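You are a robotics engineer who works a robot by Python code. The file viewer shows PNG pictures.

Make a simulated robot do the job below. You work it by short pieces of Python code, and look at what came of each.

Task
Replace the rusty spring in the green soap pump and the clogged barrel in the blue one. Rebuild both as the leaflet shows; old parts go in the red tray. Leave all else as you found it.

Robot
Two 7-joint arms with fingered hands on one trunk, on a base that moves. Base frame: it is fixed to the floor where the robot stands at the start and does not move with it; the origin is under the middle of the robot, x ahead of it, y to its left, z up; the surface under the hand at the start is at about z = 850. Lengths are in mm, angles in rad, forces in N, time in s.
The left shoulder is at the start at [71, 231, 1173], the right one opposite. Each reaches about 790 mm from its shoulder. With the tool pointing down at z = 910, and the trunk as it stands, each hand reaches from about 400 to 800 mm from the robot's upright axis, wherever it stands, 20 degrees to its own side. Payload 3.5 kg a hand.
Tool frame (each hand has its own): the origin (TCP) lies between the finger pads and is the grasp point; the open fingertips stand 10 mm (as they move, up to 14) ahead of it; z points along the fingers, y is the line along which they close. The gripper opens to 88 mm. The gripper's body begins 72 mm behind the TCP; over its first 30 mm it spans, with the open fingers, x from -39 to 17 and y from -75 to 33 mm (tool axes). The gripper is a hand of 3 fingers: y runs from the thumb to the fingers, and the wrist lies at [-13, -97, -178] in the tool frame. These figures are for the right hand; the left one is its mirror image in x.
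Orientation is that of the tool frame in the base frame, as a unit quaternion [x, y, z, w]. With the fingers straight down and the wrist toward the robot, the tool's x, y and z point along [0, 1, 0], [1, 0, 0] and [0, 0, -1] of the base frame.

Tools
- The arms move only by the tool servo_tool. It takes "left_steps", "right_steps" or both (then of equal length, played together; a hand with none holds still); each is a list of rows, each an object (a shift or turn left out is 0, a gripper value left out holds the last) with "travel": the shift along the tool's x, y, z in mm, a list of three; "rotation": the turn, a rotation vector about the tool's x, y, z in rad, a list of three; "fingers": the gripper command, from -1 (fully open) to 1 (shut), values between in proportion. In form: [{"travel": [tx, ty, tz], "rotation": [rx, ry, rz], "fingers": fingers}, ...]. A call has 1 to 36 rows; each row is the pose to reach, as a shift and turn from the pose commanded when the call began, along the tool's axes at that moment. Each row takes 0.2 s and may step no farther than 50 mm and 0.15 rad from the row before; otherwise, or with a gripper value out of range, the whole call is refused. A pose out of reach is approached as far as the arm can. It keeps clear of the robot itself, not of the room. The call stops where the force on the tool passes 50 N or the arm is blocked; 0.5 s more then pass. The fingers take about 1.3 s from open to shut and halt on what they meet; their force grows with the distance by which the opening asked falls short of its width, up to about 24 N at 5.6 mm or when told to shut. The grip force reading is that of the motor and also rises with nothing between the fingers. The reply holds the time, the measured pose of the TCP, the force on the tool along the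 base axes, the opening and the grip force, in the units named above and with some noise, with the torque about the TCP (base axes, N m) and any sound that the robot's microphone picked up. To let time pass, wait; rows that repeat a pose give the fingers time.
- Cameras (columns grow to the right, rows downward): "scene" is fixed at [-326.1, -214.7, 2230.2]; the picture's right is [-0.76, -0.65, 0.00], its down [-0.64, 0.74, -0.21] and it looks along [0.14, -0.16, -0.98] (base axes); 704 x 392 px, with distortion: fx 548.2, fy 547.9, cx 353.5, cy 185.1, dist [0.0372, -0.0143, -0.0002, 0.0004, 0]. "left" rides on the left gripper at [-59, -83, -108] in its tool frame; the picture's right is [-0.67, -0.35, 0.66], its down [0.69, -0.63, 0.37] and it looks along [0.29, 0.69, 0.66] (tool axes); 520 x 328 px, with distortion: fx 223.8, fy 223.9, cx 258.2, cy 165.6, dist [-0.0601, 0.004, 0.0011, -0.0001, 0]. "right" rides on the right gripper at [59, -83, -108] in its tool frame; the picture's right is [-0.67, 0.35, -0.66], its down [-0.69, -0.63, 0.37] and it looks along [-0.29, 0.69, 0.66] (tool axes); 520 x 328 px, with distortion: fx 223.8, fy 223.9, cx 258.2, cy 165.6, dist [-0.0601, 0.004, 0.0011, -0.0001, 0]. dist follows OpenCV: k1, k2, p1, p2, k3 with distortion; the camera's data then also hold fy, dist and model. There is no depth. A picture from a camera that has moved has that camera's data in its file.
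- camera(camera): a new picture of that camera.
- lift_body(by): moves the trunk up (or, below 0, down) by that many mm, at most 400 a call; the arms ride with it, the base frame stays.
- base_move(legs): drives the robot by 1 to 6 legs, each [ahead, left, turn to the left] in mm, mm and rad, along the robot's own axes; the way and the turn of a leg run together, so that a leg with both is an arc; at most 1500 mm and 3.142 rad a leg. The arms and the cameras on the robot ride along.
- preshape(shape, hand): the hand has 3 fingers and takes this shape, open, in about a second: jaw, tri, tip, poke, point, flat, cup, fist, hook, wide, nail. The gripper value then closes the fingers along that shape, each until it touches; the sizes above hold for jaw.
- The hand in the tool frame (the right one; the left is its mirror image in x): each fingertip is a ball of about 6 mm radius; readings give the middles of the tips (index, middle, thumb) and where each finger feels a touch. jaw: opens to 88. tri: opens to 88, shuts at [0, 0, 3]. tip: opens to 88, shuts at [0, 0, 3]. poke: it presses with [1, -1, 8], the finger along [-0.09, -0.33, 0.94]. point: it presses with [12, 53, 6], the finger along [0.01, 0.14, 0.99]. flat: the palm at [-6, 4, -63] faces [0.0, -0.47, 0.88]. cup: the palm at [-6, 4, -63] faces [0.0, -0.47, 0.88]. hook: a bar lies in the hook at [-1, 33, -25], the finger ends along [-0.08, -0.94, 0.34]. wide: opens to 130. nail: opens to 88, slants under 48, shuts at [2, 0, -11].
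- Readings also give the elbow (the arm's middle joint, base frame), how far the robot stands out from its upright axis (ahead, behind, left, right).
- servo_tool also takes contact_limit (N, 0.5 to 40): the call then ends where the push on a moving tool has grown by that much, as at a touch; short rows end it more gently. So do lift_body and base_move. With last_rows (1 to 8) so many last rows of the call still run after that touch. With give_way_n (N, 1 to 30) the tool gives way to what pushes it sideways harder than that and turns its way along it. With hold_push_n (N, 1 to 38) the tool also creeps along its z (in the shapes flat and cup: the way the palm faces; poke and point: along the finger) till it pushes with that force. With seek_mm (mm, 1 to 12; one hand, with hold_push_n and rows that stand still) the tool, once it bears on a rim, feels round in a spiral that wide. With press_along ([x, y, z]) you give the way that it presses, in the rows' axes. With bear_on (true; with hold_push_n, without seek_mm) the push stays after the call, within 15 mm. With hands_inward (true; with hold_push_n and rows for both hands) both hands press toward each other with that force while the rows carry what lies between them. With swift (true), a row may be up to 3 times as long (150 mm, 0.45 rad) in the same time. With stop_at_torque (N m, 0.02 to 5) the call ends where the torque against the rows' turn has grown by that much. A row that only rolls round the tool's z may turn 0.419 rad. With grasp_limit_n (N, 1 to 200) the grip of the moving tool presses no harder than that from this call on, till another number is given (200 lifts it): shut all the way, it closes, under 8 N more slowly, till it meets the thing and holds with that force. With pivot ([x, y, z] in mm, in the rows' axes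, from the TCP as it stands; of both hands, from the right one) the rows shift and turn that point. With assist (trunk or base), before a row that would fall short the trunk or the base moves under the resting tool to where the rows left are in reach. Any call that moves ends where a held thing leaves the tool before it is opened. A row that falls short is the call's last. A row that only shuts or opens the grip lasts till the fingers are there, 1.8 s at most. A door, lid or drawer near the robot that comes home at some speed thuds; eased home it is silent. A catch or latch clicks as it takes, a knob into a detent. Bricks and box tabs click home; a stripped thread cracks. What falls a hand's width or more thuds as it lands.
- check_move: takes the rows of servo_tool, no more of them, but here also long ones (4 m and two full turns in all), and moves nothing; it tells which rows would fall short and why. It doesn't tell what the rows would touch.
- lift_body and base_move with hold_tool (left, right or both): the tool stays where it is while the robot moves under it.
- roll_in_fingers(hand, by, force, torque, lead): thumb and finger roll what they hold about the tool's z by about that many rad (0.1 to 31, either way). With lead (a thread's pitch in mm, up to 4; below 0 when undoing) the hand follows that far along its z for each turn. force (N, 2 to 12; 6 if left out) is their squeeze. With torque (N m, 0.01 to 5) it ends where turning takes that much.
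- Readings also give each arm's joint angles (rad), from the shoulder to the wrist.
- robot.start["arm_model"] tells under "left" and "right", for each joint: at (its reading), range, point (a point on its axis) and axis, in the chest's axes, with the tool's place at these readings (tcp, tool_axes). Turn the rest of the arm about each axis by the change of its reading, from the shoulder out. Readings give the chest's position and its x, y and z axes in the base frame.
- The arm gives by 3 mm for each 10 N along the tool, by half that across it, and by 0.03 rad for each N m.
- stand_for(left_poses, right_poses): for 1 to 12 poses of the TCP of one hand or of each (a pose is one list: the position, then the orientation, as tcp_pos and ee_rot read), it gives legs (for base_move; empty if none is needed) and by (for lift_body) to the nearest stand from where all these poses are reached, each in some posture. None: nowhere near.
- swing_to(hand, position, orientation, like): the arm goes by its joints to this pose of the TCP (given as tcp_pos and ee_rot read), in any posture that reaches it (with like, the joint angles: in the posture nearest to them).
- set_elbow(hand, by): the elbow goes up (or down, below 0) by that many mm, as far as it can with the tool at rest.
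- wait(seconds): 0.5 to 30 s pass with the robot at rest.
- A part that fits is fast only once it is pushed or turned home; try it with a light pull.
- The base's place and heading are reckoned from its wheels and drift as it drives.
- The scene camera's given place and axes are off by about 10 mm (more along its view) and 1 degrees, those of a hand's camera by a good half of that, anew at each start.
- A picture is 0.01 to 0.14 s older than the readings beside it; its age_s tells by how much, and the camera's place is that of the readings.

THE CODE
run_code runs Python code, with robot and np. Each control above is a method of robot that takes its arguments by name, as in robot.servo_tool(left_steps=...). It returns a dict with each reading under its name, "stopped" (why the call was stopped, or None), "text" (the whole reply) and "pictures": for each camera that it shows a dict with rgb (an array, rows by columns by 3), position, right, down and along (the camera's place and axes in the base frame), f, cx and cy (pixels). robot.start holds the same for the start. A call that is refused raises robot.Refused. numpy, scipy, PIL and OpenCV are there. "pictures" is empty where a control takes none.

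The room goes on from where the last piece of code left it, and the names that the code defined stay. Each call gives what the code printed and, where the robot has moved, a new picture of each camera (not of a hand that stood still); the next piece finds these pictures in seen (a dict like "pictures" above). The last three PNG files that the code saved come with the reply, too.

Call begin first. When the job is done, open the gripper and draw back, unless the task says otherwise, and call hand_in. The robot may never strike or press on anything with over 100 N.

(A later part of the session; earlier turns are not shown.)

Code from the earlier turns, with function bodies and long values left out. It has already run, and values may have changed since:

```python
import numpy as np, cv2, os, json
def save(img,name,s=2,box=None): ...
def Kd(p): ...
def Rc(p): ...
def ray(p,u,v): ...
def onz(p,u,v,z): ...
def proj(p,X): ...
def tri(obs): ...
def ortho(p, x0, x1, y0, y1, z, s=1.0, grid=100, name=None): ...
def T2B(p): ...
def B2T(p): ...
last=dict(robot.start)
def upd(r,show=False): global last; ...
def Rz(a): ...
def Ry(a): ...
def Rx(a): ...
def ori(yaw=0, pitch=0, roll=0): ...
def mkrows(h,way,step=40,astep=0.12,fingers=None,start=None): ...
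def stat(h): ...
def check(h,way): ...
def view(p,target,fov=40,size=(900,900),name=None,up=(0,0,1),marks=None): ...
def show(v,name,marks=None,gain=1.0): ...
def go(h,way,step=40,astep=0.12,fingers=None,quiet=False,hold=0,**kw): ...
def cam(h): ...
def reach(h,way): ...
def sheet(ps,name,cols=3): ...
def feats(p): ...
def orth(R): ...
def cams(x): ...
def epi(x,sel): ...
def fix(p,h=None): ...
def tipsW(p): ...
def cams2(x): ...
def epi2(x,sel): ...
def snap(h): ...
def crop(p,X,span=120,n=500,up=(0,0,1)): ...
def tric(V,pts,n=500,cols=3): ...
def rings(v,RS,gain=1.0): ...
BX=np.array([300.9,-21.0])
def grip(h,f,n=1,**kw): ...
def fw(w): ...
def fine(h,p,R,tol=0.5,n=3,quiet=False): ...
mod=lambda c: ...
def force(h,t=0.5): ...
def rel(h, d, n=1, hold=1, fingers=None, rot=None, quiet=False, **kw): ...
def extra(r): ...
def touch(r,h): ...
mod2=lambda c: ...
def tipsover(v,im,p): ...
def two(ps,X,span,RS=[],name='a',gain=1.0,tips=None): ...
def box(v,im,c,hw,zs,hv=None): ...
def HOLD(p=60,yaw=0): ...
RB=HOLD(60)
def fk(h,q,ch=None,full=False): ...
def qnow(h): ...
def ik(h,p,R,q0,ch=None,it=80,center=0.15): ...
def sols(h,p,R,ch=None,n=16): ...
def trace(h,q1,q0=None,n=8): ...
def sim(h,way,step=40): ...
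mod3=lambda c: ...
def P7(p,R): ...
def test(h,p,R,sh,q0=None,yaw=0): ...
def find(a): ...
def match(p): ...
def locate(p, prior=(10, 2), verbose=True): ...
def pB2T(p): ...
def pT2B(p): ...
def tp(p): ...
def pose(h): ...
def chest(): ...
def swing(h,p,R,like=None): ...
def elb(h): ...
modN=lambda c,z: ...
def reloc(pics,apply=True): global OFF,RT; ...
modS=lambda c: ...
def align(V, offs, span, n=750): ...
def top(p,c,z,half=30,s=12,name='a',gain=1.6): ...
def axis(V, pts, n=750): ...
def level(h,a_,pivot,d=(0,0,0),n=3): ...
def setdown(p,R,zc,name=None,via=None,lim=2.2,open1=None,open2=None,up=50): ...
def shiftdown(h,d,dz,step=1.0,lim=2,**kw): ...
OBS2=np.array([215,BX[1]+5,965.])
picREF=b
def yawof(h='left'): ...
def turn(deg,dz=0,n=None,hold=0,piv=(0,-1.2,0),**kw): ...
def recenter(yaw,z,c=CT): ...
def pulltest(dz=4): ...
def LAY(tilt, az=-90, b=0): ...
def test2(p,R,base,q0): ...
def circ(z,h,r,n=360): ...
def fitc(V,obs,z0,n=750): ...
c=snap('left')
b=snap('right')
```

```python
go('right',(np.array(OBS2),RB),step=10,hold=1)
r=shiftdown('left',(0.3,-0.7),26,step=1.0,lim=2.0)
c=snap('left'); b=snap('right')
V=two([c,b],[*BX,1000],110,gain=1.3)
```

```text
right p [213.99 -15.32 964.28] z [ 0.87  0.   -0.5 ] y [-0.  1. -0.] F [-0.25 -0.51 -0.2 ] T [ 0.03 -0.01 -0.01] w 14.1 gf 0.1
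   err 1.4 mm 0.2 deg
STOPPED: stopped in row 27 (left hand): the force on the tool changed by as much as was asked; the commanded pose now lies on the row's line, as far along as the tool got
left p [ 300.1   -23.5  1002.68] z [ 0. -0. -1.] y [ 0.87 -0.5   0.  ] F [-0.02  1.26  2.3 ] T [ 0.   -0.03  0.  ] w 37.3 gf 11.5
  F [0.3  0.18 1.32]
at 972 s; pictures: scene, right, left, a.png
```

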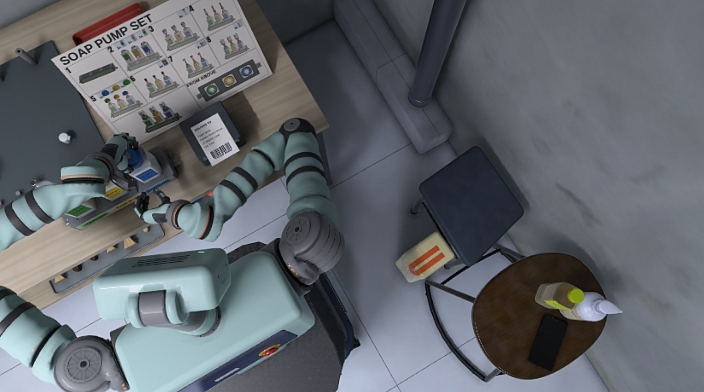

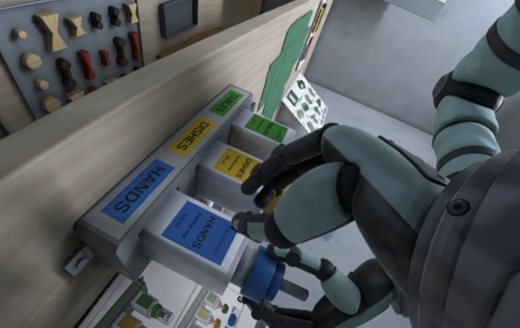

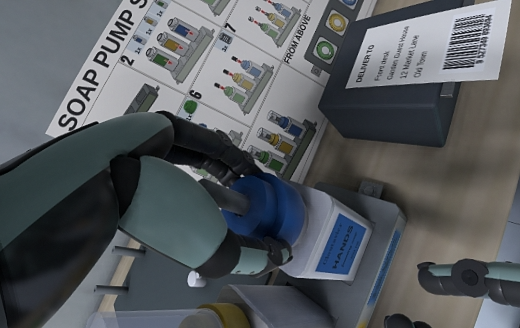

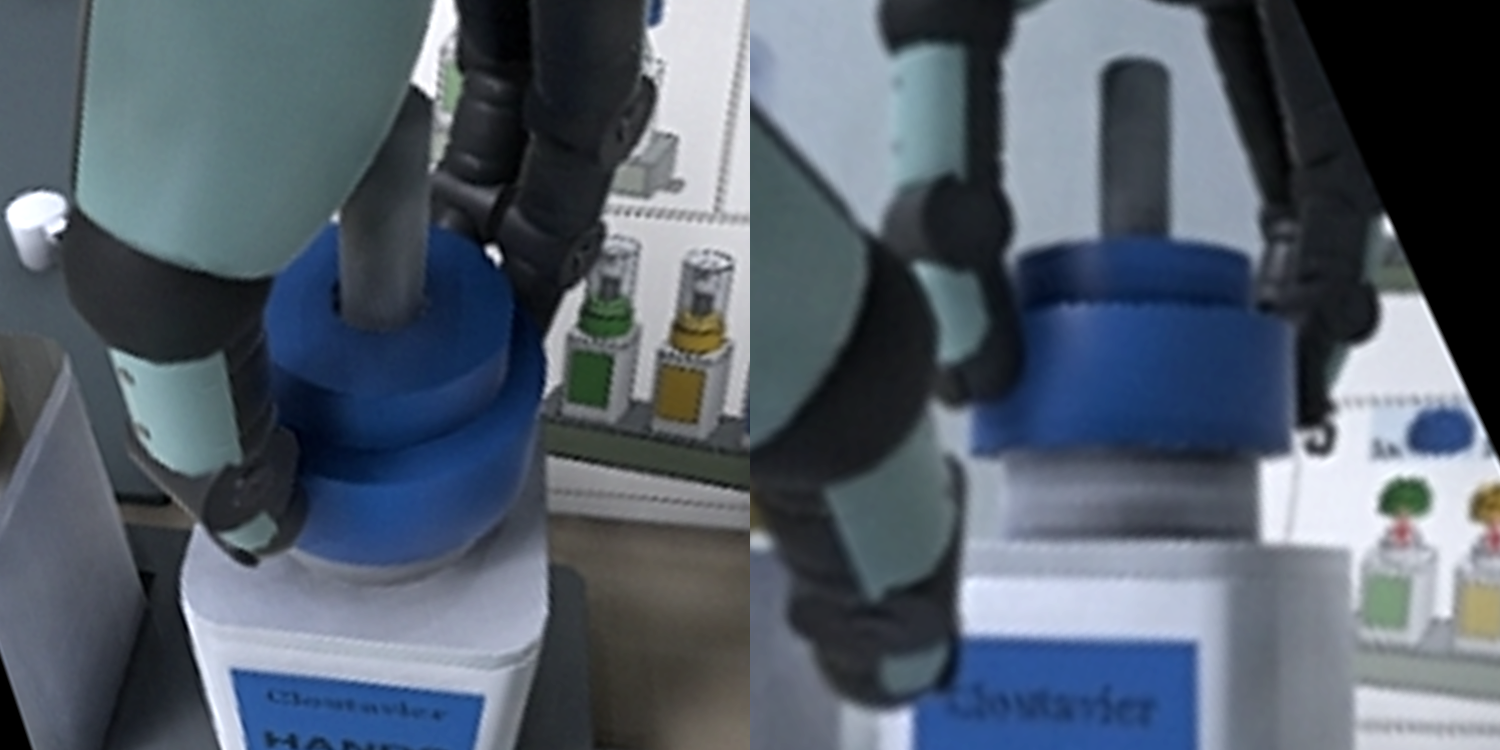

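```python
PV=(0.3,-2.5,0)
r=turn(52,0,piv=PV,hold_push_n=2)
r=turn(-68,0,piv=PV,hold_push_n=3,stop_at_torque=0.25)
print(r['text'][:600])
c=snap('left'); b=snap('right')
V=two([c,b],[*BX,1000],110,gain=1.3)
```

```text
yaw 21.5 p [ 304.55  -25.34 1001.68] F [  6.93 -11.35   1.9 ] T [-0.02 -0.06 -0.26] w 29.7
yaw -45.7 p [ 298.81  -26.49 1001.38] F [-5.39 -5.8   3.7 ] T [-0.02  0.05  0.07] w 29.3
time: 976.8
left_tcp_pos: [273.1, -126.1, 1001.4]
left_ee_rot: [0.976, 0.217, -0.002, -0.001]
left_ft_force: [-7.0, -3.7, 3.7]
left_ft_torque: [0.0, 0.05, 0.07]
left_grip_width: 29.3
left_gripper_force: 12.2
left_shape: tri
left_fingertips: [[-6.3, 12.9, 2.3], [7.1, 20.9, 2.4], [-0.1, -21.7, 1.6]]
left_touch: [-, [9.8, 19.0, 6.9], [1.7, -18.1, 2.0]]
left_joint angles: [1.623, 0.97, -1.269, 2.026, 1.59, -1.19, 1.056]
left_elbow: [261.1, 254.5, 1191.3]
right_tcp_pos: [195.0, -88.7, 965.8]
right_ee_rot: [0.144, 0.854, -0.083, 0.493]
right_ft_force: [-0.2, 0.0, -0.6]
right_ft_torque: [0.0, 0.01, -
at 978 s; pictures: scene, left, a.png
```

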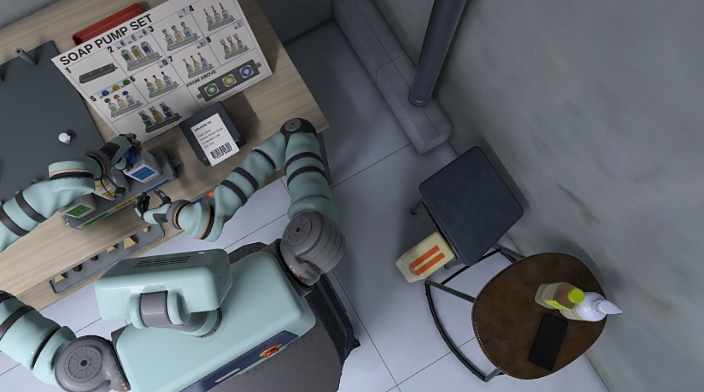

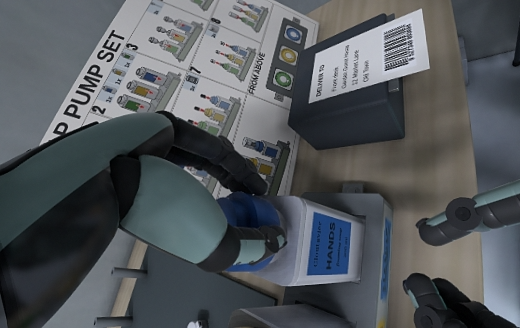

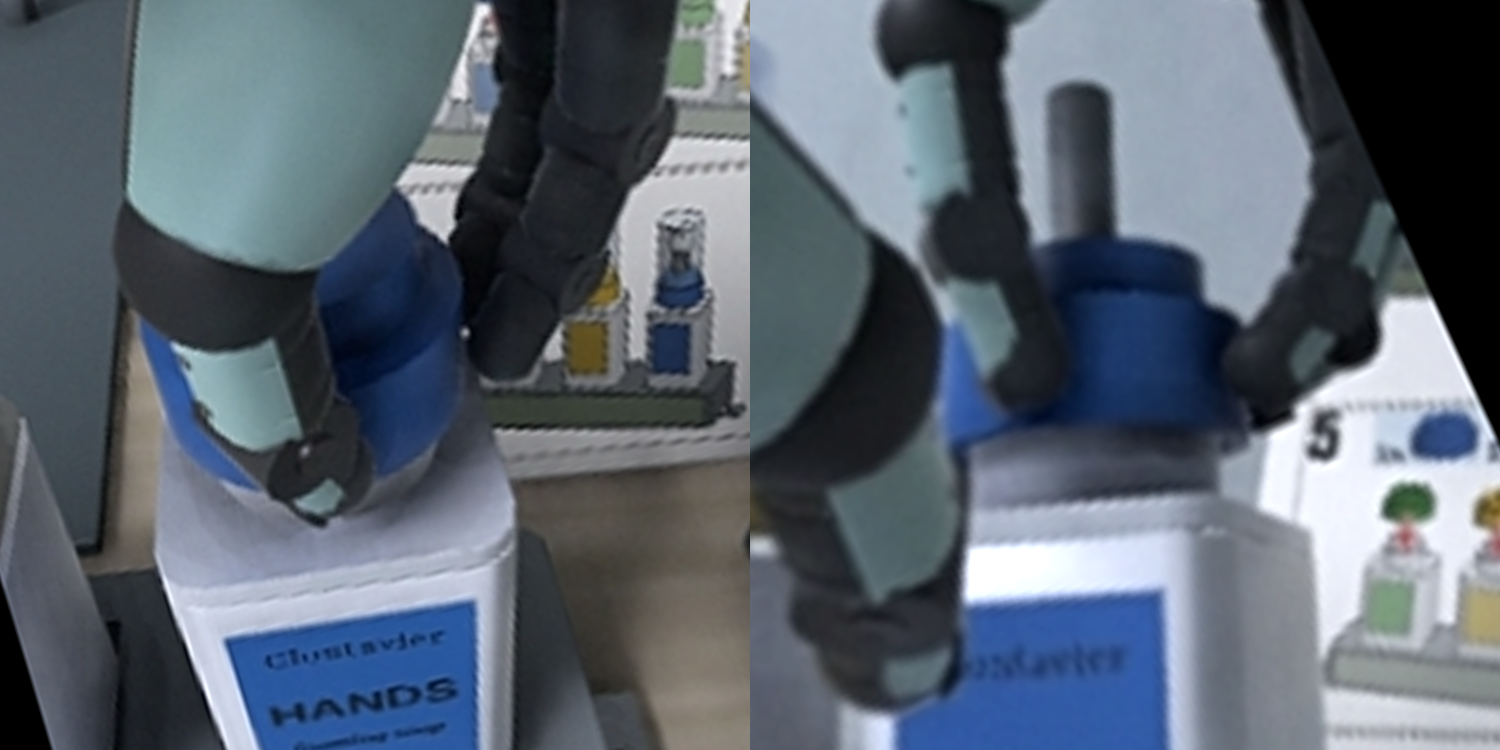

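```python
V=two([c,b],[*BX,950],230,gain=1.3,name='b')
for wd in (33,37,41,45,50,56,62):
    grip('left',fw(wd))
stat('left')
c=snap('left'); b=snap('right')
V=two([c,b],[*BX,960],230,gain=1.3)
```

```text
left grip 0.25 w 32.4 gf 0.0 tips [[-5.5, 14.5, 2.4], [6.9, 23.6, 3.4], [-1.3, -22.5, 2.1]] F [-1.66 -1.32  0.7 ]
left grip 0.16 w 36.2 gf 0.0 tips [[-6.1, 17.1, 1.8], [7.2, 24.7, 2.3], [-0.3, -24.7, 2.0]] F [-1.98 -1.01  0.  ]
left grip 0.07 w 41.8 gf 0.1 tips [[-6.9, 25.8, 2.8], [7.7, 26.3, 2.7], [0.5, -29.2, 2.5]] F [-0.11  0.92 -0.9 ]
left grip -0.02 w 44.8 gf 0.0 tips [[-6.4, 28.2, 2.8], [7.4, 27.7, 2.7], [0.0, -30.3, 2.4]] F [-0.67  0.72  0.2 ]
left grip -0.14 w 49.8 gf 0.0 tips [[-6.5, 30.8, 2.6], [7.6, 31.5, 2.7], [-0.1, -31.9, 3.1]] F [0.09 0.03 0.2 ]
left grip -0.27 w 55.7 gf 0.1 tips [[-7.5, 33.4, 2.3], [7.0, 34.1, 2.7], [0.5, -33.6, 3.3]] F [ 0.38 -0.18 -0.6 ]
left grip -0.41 w 62.8 gf 0.0 tips [[-7.6, 37.3, 3.4], [6.8, 36.4, 3.1], [0.4, -38.4, 3.8]] F [0.09 0.35 0.5 ]
left p [ 299.35  -24.4  1002.28] z [-0. -0. -1.] y [ 0.7  -0.72  0.  ] F [0.09 0.35 0.5 ] T [ 0.    0.   -0.02] w 62.8 gf 0.0
at 984 s; pictures: scene, left, b.png, a.png
```

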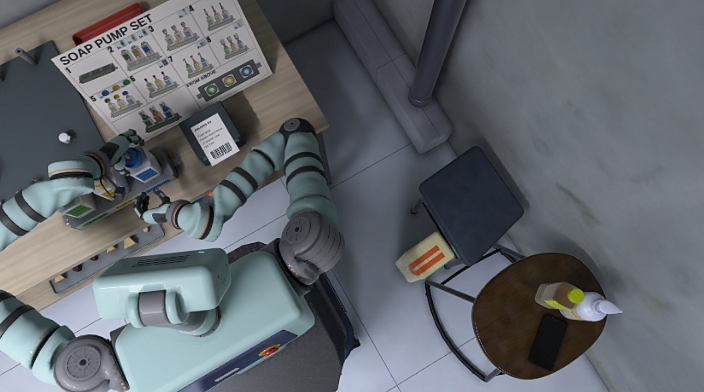

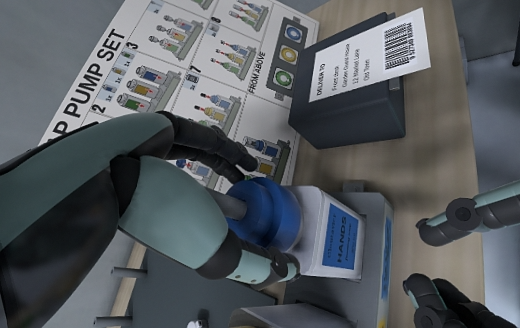

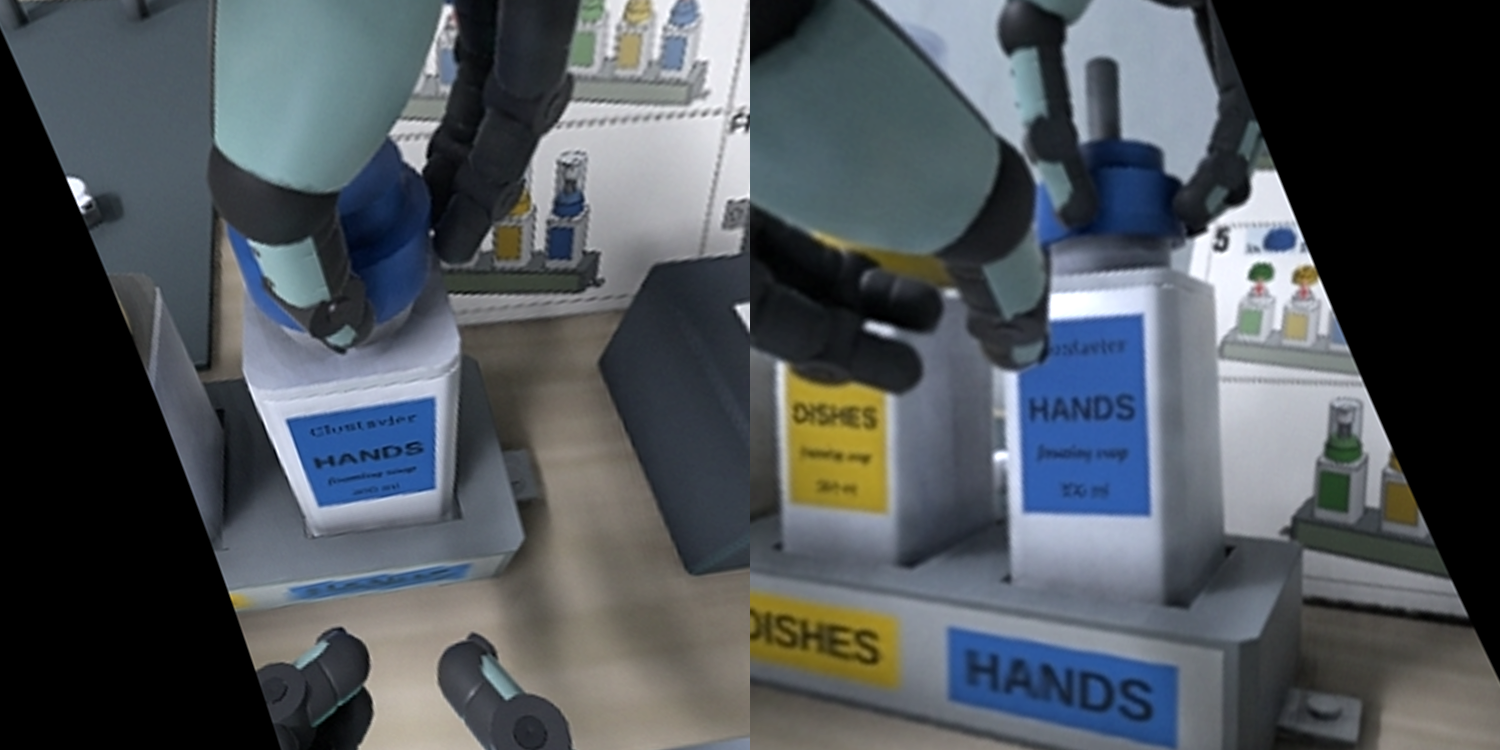

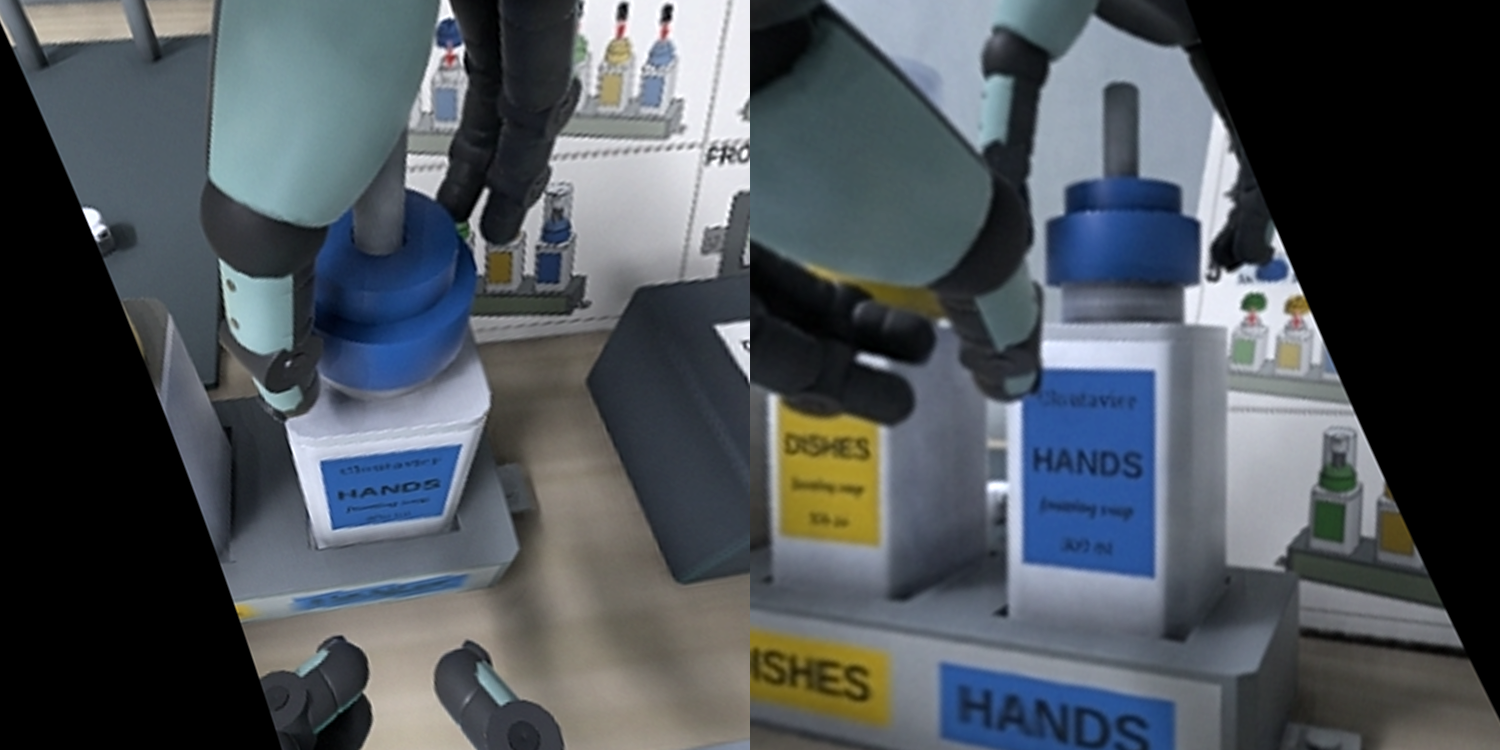

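```python
recenter(-10,1002.5,(300.3,-20.5))
stat('left')
c=snap('left'); b=snap('right')
V=two([c,b],[*BX,1000],110,gain=1.3)
top(c,(300,-22),1016,half=30,s=12,name='b',gain=2.5)
print(type(picREF))
```

```text
left p [ 302.16  -19.71 1000.78] z [ 0.01  0.   -1.  ] y [ 0.98 -0.18  0.01] F [-0.64  0.31 -0.9 ] T [-0.02  0.    0.03] w 63.0 gf 0.1
<class 'dict'>
at 987 s; pictures: scene, left, a.png, b.png
```

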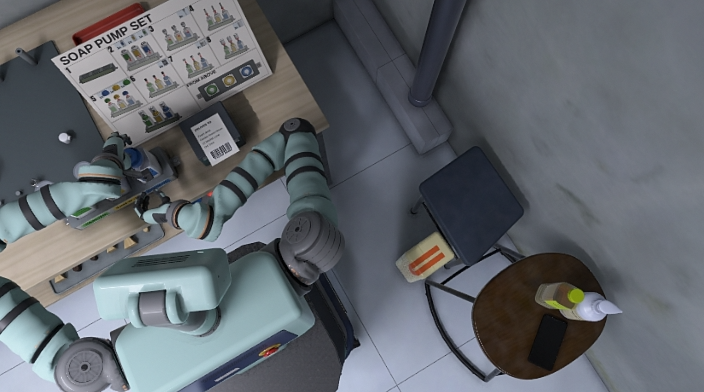

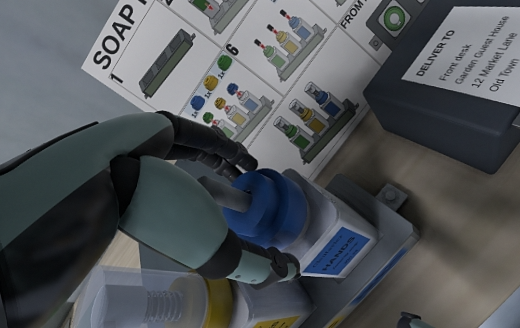

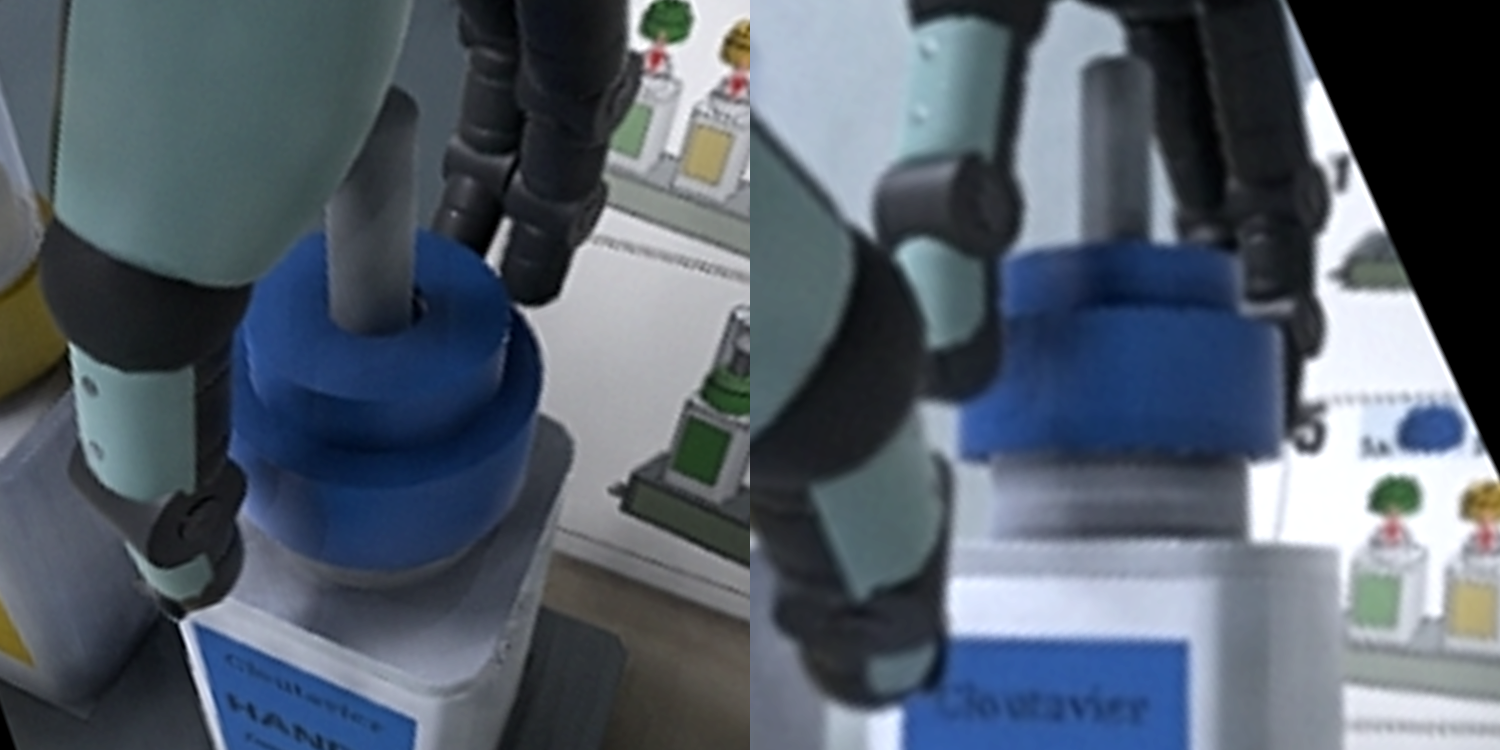

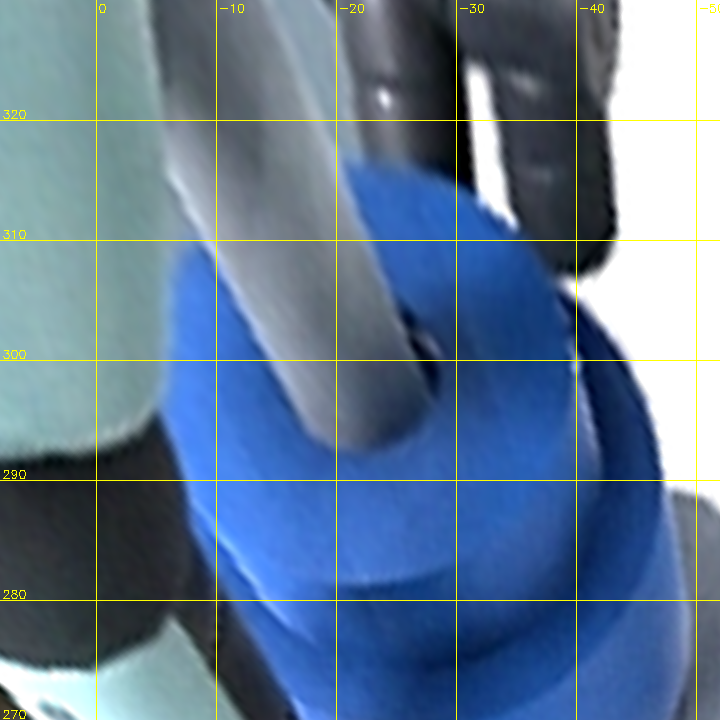

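```python
recenter(24,1002.5,(300.0,-21.0))
stat('left')
c=snap('left'); b=snap('right')
V=two([c,b,picREF],[*BX,995],100,gain=1.3)
top(c,(300,-22),1016,half=30,s=12,name='b',gain=2.5)
```

```text
left p [ 301.    -20.33 1001.18] z [-0.   -0.01 -1.  ] y [ 0.91  0.41 -0.  ] F [-0.1   0.28  0.6 ] T [-0.02 -0.02 -0.02] w 63.0 gf 0.1
at 990 s; pictures: scene, left, a.png, b.png
```

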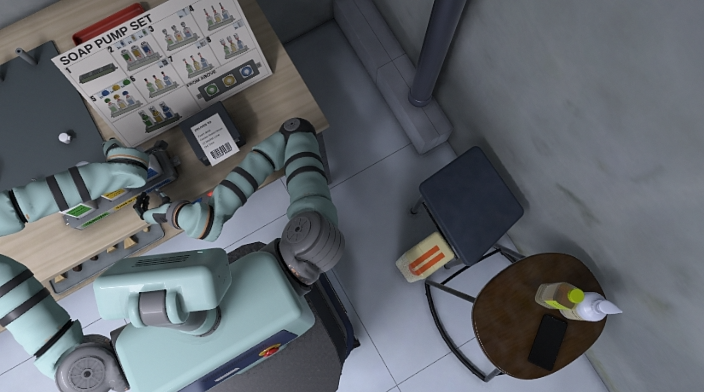

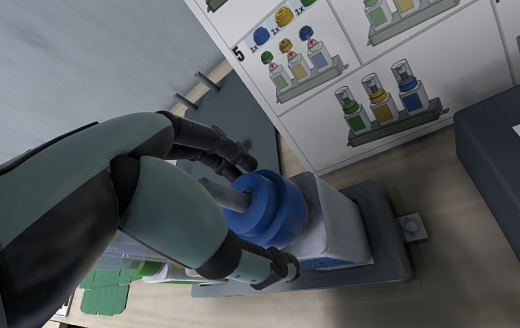

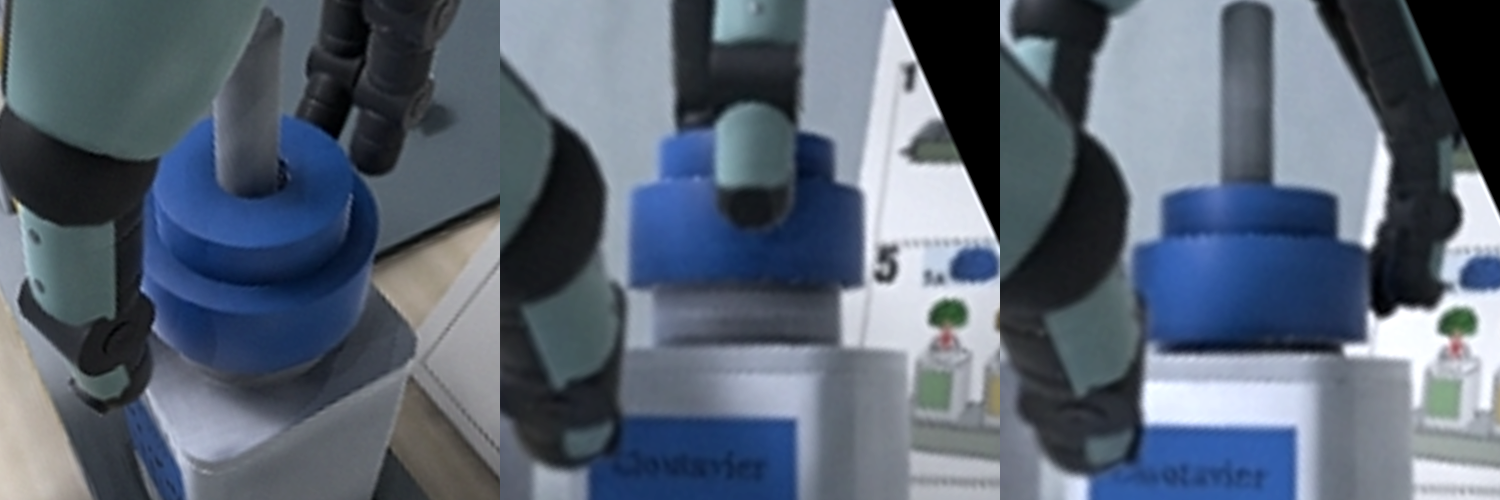

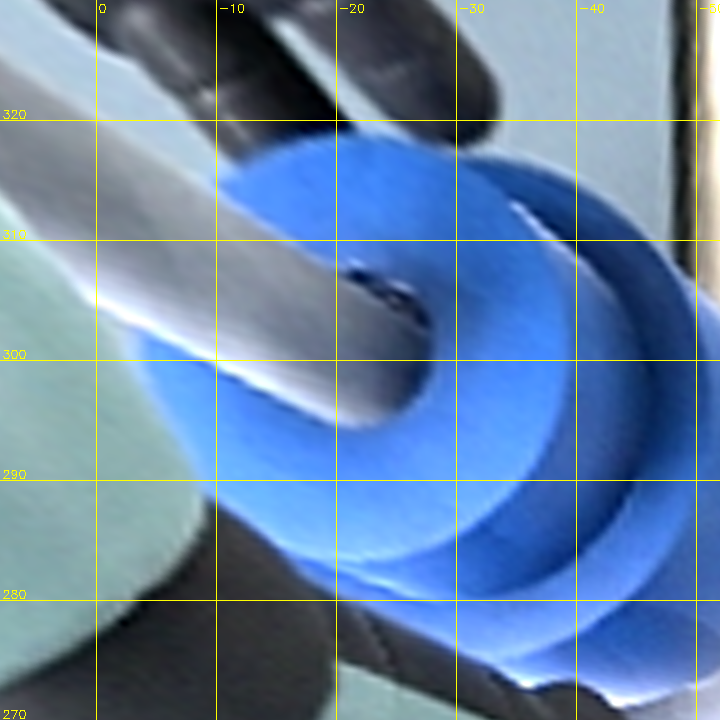

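```python
grip('left',1,grasp_limit_n=20); touch(last,'left')
print(force('left'))
r=turn(-68,-1.2,stop_at_torque=0.2,hold=1)
touch(last,'left')
print(force('left'))
c=snap('left'); b=snap('right')
V=two([c,b,picREF],[*BX,995],100,gain=1.3)
```

```text
left grip 1 w 36.5 gf 19.5 tips [[-7.0, 23.7, 3.2], [8.4, 23.9, 2.9], [0.3, -27.4, 3.2]] F [ 0.96 -0.62 -0.1 ]
  touch [[-5.9, 21.4, 2.6], [7.6, 20.0, 3.3], [0.5, -23.8, 2.0]]
[ 0.66 -0.12  0.55]
yaw -43.7 p [ 299.77  -22.56 1001.88] F [ 0.19 -0.25  1.9 ] T [-0.01 -0.01  0.02] w 34.4
  touch [[-5.7, 20.1, 2.7], [8.3, 20.1, 3.1], [0.6, -24.1, 2.3]]
[ 1.   -0.62  2.02]
at 996 s; pictures: scene, left, a.png
```

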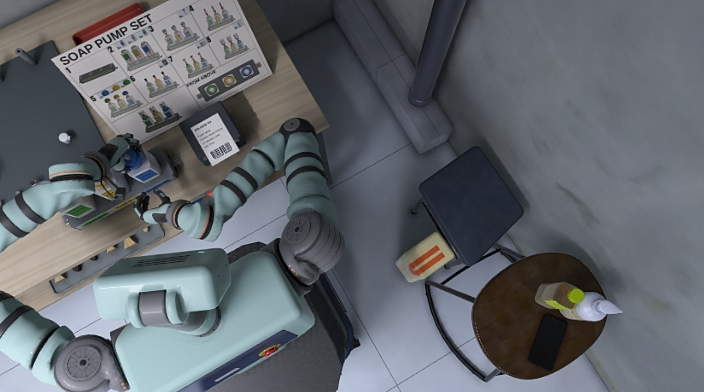

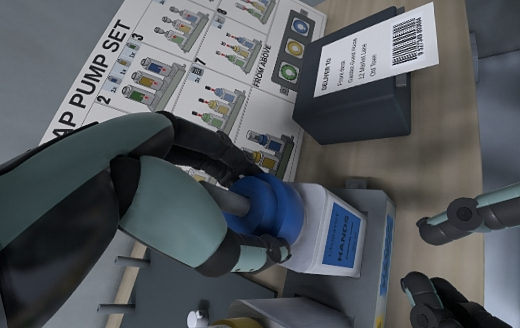

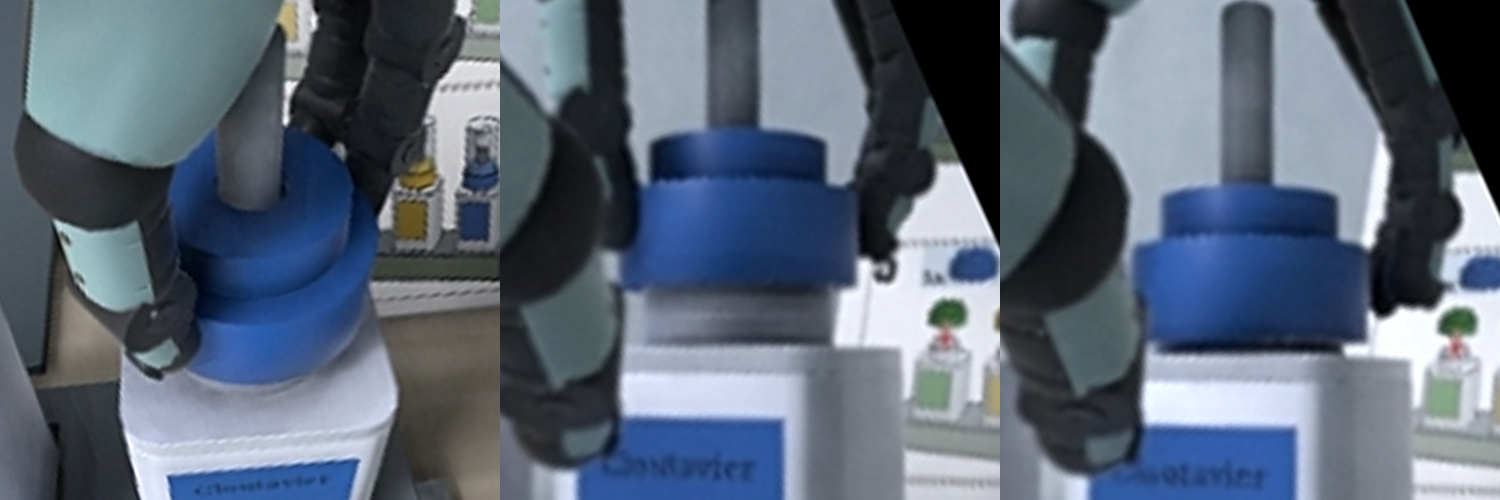

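```python
def gapof(b):
    v=crop(b,[*BX,985],100,500); im=v['rgb'].astype(float)
    bl=(im[...,2]-im[...,0])/(im.sum(2)+30)
    col=bl[:,215:265].mean(1); m=col>0.16
    idx=np.where(m)[0]; runs=np.split(idx,np.where(np.diff(idx)>3)[0]+1); runs=[r for r in runs if len(r)>12]
    # collar = first long run, label = next
    k=int(np.argmax([len(r) if r[0]<250 else 0 for r in runs]))
    return (runs[k+1][0]-runs[k][-1])/5.0,(runs[k][0],runs[k][-1],runs[k+1][0])
G0=gapof(picREF); print('ref',G0,'now',gapof(b))
CS=(300.0,-21.0)
def stroke(z,deg=68,dz=-1.2,tq=0.2,gl=20,n=None,c=None):
    grip2=lambda f,**kw: extra(upd(robot.servo_tool(left_steps=[{'fingers':float(f)}],**kw)))
    grip2(fw(52)); grip2(fw(62))
    g=gapof(snap('right'))
    recenter(24,z,c or CS)
    p=pose('left')[0]; e=np.array([*(c or CS),z])-p
    if np.linalg.norm(e)>1.2: rel('left',e*0.8,quiet=True)
    p=pose('left')[0]
    grip2(1,grasp_limit_n=gl)
    print('to go %.1f'%(g[0]-G0[0]),'grip at',p,'F',B2T(last['left_ft_force']),'w',last['left_grip_width'])
    r=turn(-deg,dz,n=n,stop_at_torque=tq,hold=1)
    return r
for i in range(3):
    r=stroke(1002.3-0.5*i)
    if r['stopped'] or np.linalg.norm(last['left_ft_force'][:2])>4: break
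c=snap('left'); b=snap('right'); print(gapof(b))
V=two([c,b,picREF],[*BX,995],100,gain=1.3)
```

```text
ref (np.float64(15.6), (np.int64(133), np.int64(298), np.int64(376))) now (np.float64(26.6), (np.int64(75), np.int64(235), np.int64(368)))
to go 10.8 grip at [ 300.42  -21.69 1001.78] F [-0.06 -0.13 -0.3 ] w 39.4
yaw -44.3 p [ 300.3   -21.95 1002.58] F [ 0.76 -0.37  0.  ] T [-0.01 -0.03  0.02] w 34.3
to go 10.0 grip at [ 299.06  -21.74 1000.98] F [ 0.31 -1.48  0.6 ] w 35.9
yaw -44.2 p [ 300.07  -21.29 1000.68] F [-0.56 -0.51  0.6 ] T [-0.01 -0.03  0.02] w 34.7
to go 9.2 grip at [ 300.01  -22.05 1001.88] F [0.21 0.6  0.3 ] w 42.8
yaw -44.2 p [ 300.01  -23.85 1001.88] F [-1.25  0.84  1.  ] T [0.07 0.04 0.07] w 34.7
(np.float64(24.0), (np.int64(90), np.int64(248), np.int64(368)))
at 1026 s; pictures: scene, a.png
```

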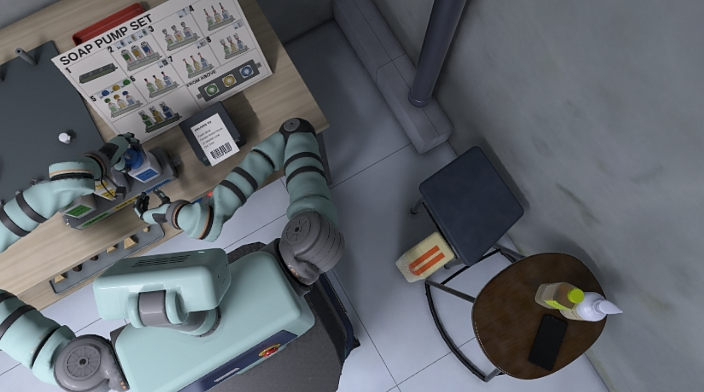

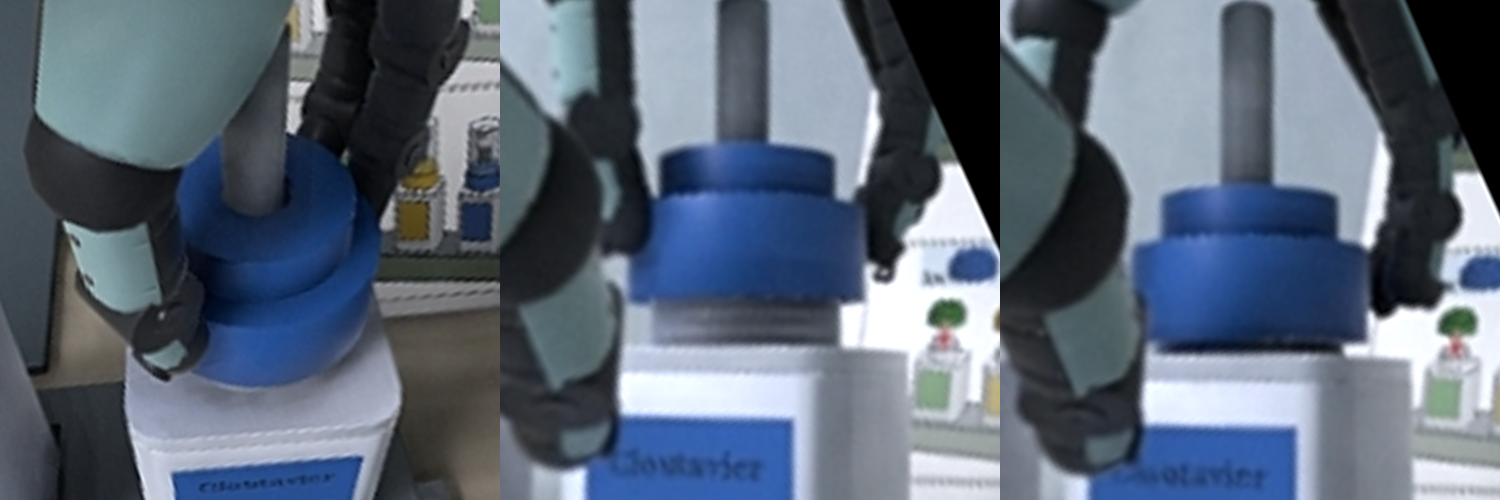

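```python
z=1000.8
for i in range(6):
    r=stroke(z,dz=-1.3,tq=0.18); z-=0.8
    if r['stopped'] or np.linalg.norm(last['left_ft_force'][:2])>4: break
c=snap('left'); b=snap('right'); print(gapof(b)[0]-G0[0],z)
V=two([c,b,picREF],[*BX,995],100,gain=1.3)
```

```text
to go 8.4 grip at [300.74 -22.01 998.88] F [1.13 0.4  0.  ] w 39.3
yaw -44.0 p [300.75 -20.84 998.68] F [-0.13  0.06 -0.6 ] T [-0.02 -0.05  0.03] w 35.0
to go 7.6 grip at [ 301.01  -23.39 1001.08] F [-0.35  0.41  0.8 ] w 36.2
yaw -44.3 p [300.2  -21.98 998.18] F [0.45 1.43 1.6 ] T [0.03 0.02 0.06] w 36.1
to go 6.6 grip at [298.51 -22.89 997.48] F [ 0.04 -0.41 -0.3 ] w 36.7
yaw -43.7 p [298.54 -22.99 997.08] F [-0.47 -0.16 -0.3 ] T [0.03 0.   0.04] w 36.5
to go 5.8 grip at [299.61 -20.28 998.68] F [ 0.47  0.16 -0.8 ] w 35.6
yaw -44.3 p [300.3  -21.95 996.98] F [-0.41 -0.04  1.  ] T [ 0.   -0.03  0.07] w 34.5
to go 5.0 grip at [299.62 -21.23 997.68] F [ 0.97  0.55 -0.7 ] w 38.8
yaw -43.9 p [299.21 -21.27 997.58] F [-0.27 -1.05 -0.5 ] T [0. 0. 0.] w 37.4
to go 4.2 grip at [298.76 -20.9  994.88] F [ 0.51  0.07 -0.6 ] w 36.8
yaw -44.0 p [298.76 -20.9  994.08] F [1.7  0.28 0.9 ] T [-0.09 -0.04  0.05] w 33.9
4.200000000000001 996.0000000000002
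at 1084 s; pictures: scene, left, a.png
```

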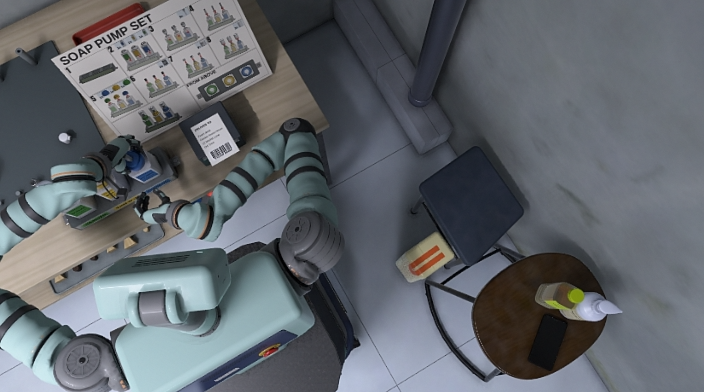

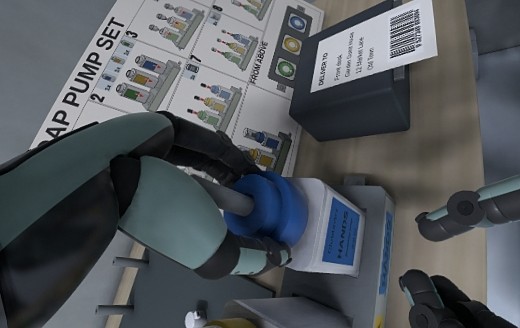

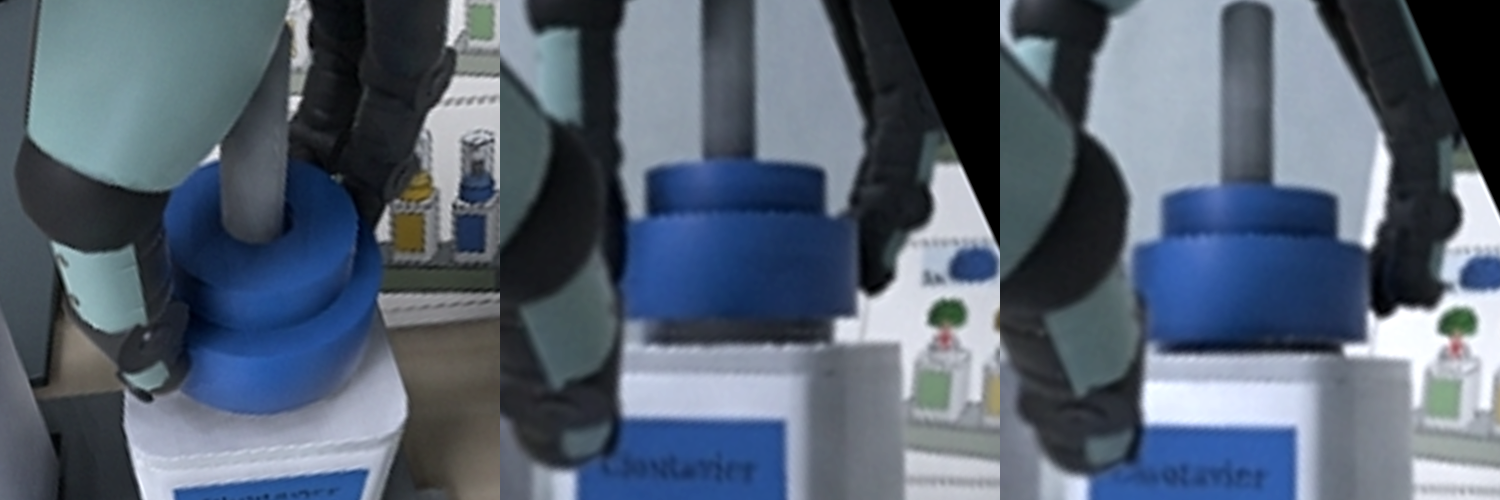

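```python
CS=(300.2,-21.5)
for i in range(4):
    r=stroke(max(z,994.0),dz=-1.1,tq=0.16,n=22,gl=22); z-=0.8
    if r['stopped'] or np.linalg.norm(last['left_ft_force'][:2])>4: break
touch(last,'left')
c=snap('left'); b=snap('right'); print(gapof(b)[0]-G0[0],z)
V=two([c,b,picREF],[*BX,995],100,gain=1.3)
```

```text
to go 3.4 grip at [297.95 -21.6  994.28] F [-1.33 -0.15 -0.1 ] w 36.3
yaw -43.9 p [299.74 -23.1  994.88] F [0.69 0.45 1.7 ] T [0.04 0.   0.07] w 34.6
to go 2.6 grip at [300.51 -21.34 994.78] F [0.63 0.01 0.2 ] w 35.4
yaw -44.3 p [300.9  -22.16 994.08] F [0.09 0.03 1.5 ] T [-0.05 -0.02  0.04] w 34.6
to go 1.6 grip at [300.16 -21.25 995.08] F [-0.57 -0.2  -0.2 ] w 39.6
STOPPED: stopped in row 19 (left hand): the torque grew by the amount asked; the commanded pose is now the measured one
yaw -30.6 p [301.37 -22.   993.88] F [0.43 1.21 0.2 ] T [0.03 0.04 0.17] w 35.6
  touch [[-7.0, 22.5, 3.4], [7.9, 21.3, 2.8], [-2.7, -23.8, 3.2]]
1.4000000000000004 993.6000000000004
at 1120 s; pictures: scene, left, a.png
```

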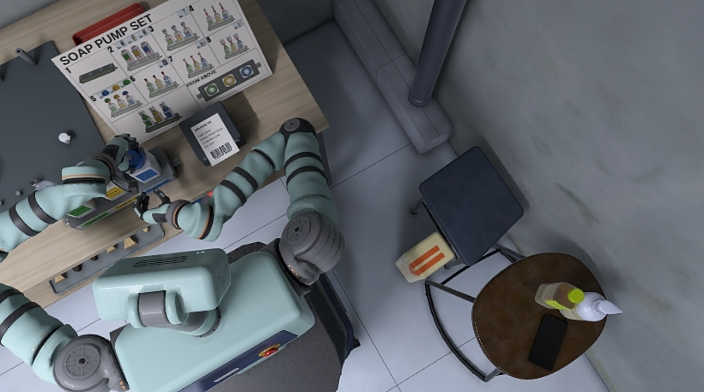

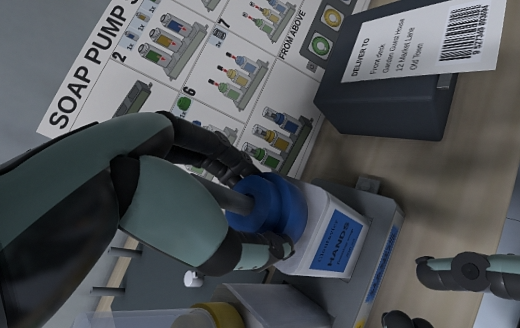

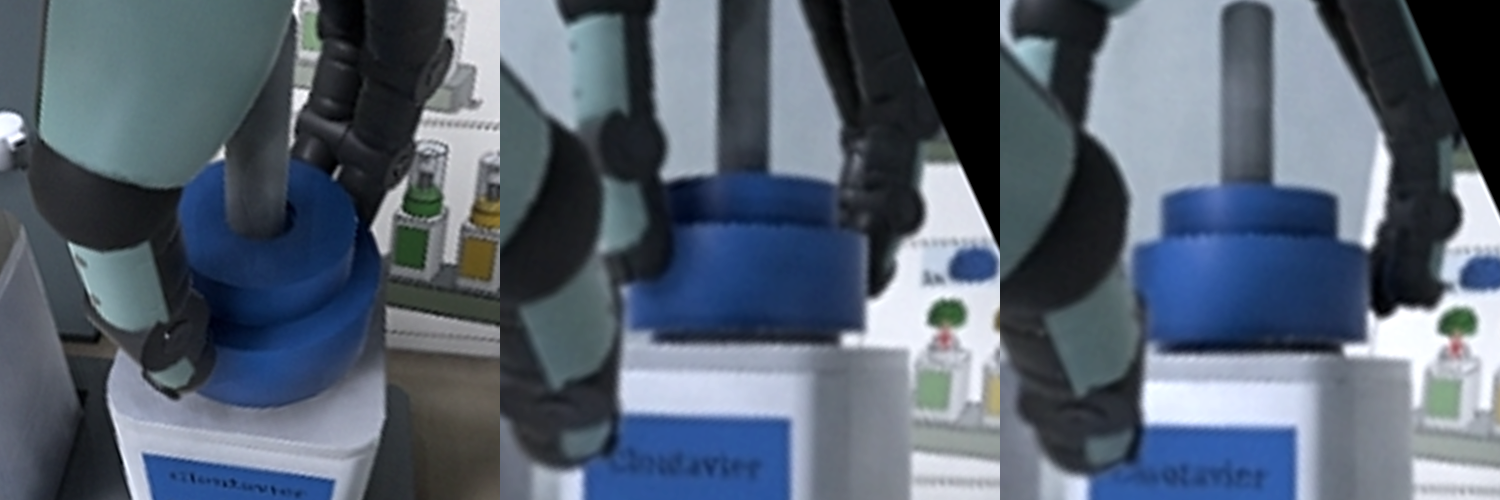

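```python
grip('left',fw(52)); grip('left',fw(62))
b1=snap('right'); print(gapof(b1))
recenter(5,994.0,CS)
p=pose('left')[0]; e=np.array([*CS,993.8])-p
if np.linalg.norm(e)>1.0: rel('left',e*0.8,quiet=True)
stat('left')
grip('left',1,grasp_limit_n=24); touch(last,'left')
for i in range(10):
    r=turn(-3,-0.03,n=2,hold=1,stop_at_torque=0.3)
    T=B2T(last['left_ft_torque'])[2]
    if r['stopped'] or T>0.31 or np.linalg.norm(last['left_ft_force'][:2])>5: break
touch(last,'left')
c=snap('left'); b=snap('right'); print(gapof(b))
V=two([c,b,picREF],[*BX,995],100,gain=1.3)
```

```text
left grip -0.18 w 53.4 gf 0.1 tips [[-7.1, 31.8, 3.8], [6.3, 31.6, 3.3], [-0.3, -32.9, 2.9]] F [ 0.16 -0.16  0.1 ]
left grip -0.41 w 62.7 gf 0.0 tips [[-6.8, 37.4, 4.1], [6.8, 37.5, 3.1], [-0.3, -37.6, 3.7]] F [-0.27 -0.73  0.3 ]
(np.float64(16.2), (np.int64(123), np.int64(287), np.int64(368)))
left p [299.32 -22.5  992.68] z [ 0.  0. -1.] y [1.   0.09 0.  ] F [-0.24 -0.83  0.9 ] T [ 0.   -0.06 -0.01] w 63.3 gf 0.0
left grip 1 w 39.3 gf 23.8 tips [[-7.0, 24.1, 3.2], [6.4, 25.2, 2.8], [-0.1, -26.9, 1.9]] F [ 0.66  0.23 -0.3 ]
  touch [[-4.7, 20.5, 3.1], [7.2, 21.3, 2.9], [0.2, -24.4, 1.4]]
yaw 2.2 p [299.35 -22.28 992.18] F [-0.09 -0.35 -0.1 ] T [0. 0. 0.] w 33.9
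yaw -0.3 p [300.9  -21.85 993.58] F [ 0.96 -0.94 -0.3 ] T [ 0.   -0.01  0.1 ] w 33.8
yaw -3.3 p [299.69 -21.42 992.98] F [ 2.   -0.26  0.8 ] T [0.   0.02 0.26] w 34.0
yaw -5.8 p [299.63 -21.86 993.18] F [ 2.43  0.32 -0.6 ] T [ 0.   -0.01  0.45] w 33.9
  touch [[-6.3, 21.3, 2.9], [8.0, 21.2, 3.1], [-2.0, -22.3, 2.3]]
(np.float64(16.6), (np.int64(125), np.int64(281), np.int64(364)))
at 1130 s; pictures: scene, left, a.png
```

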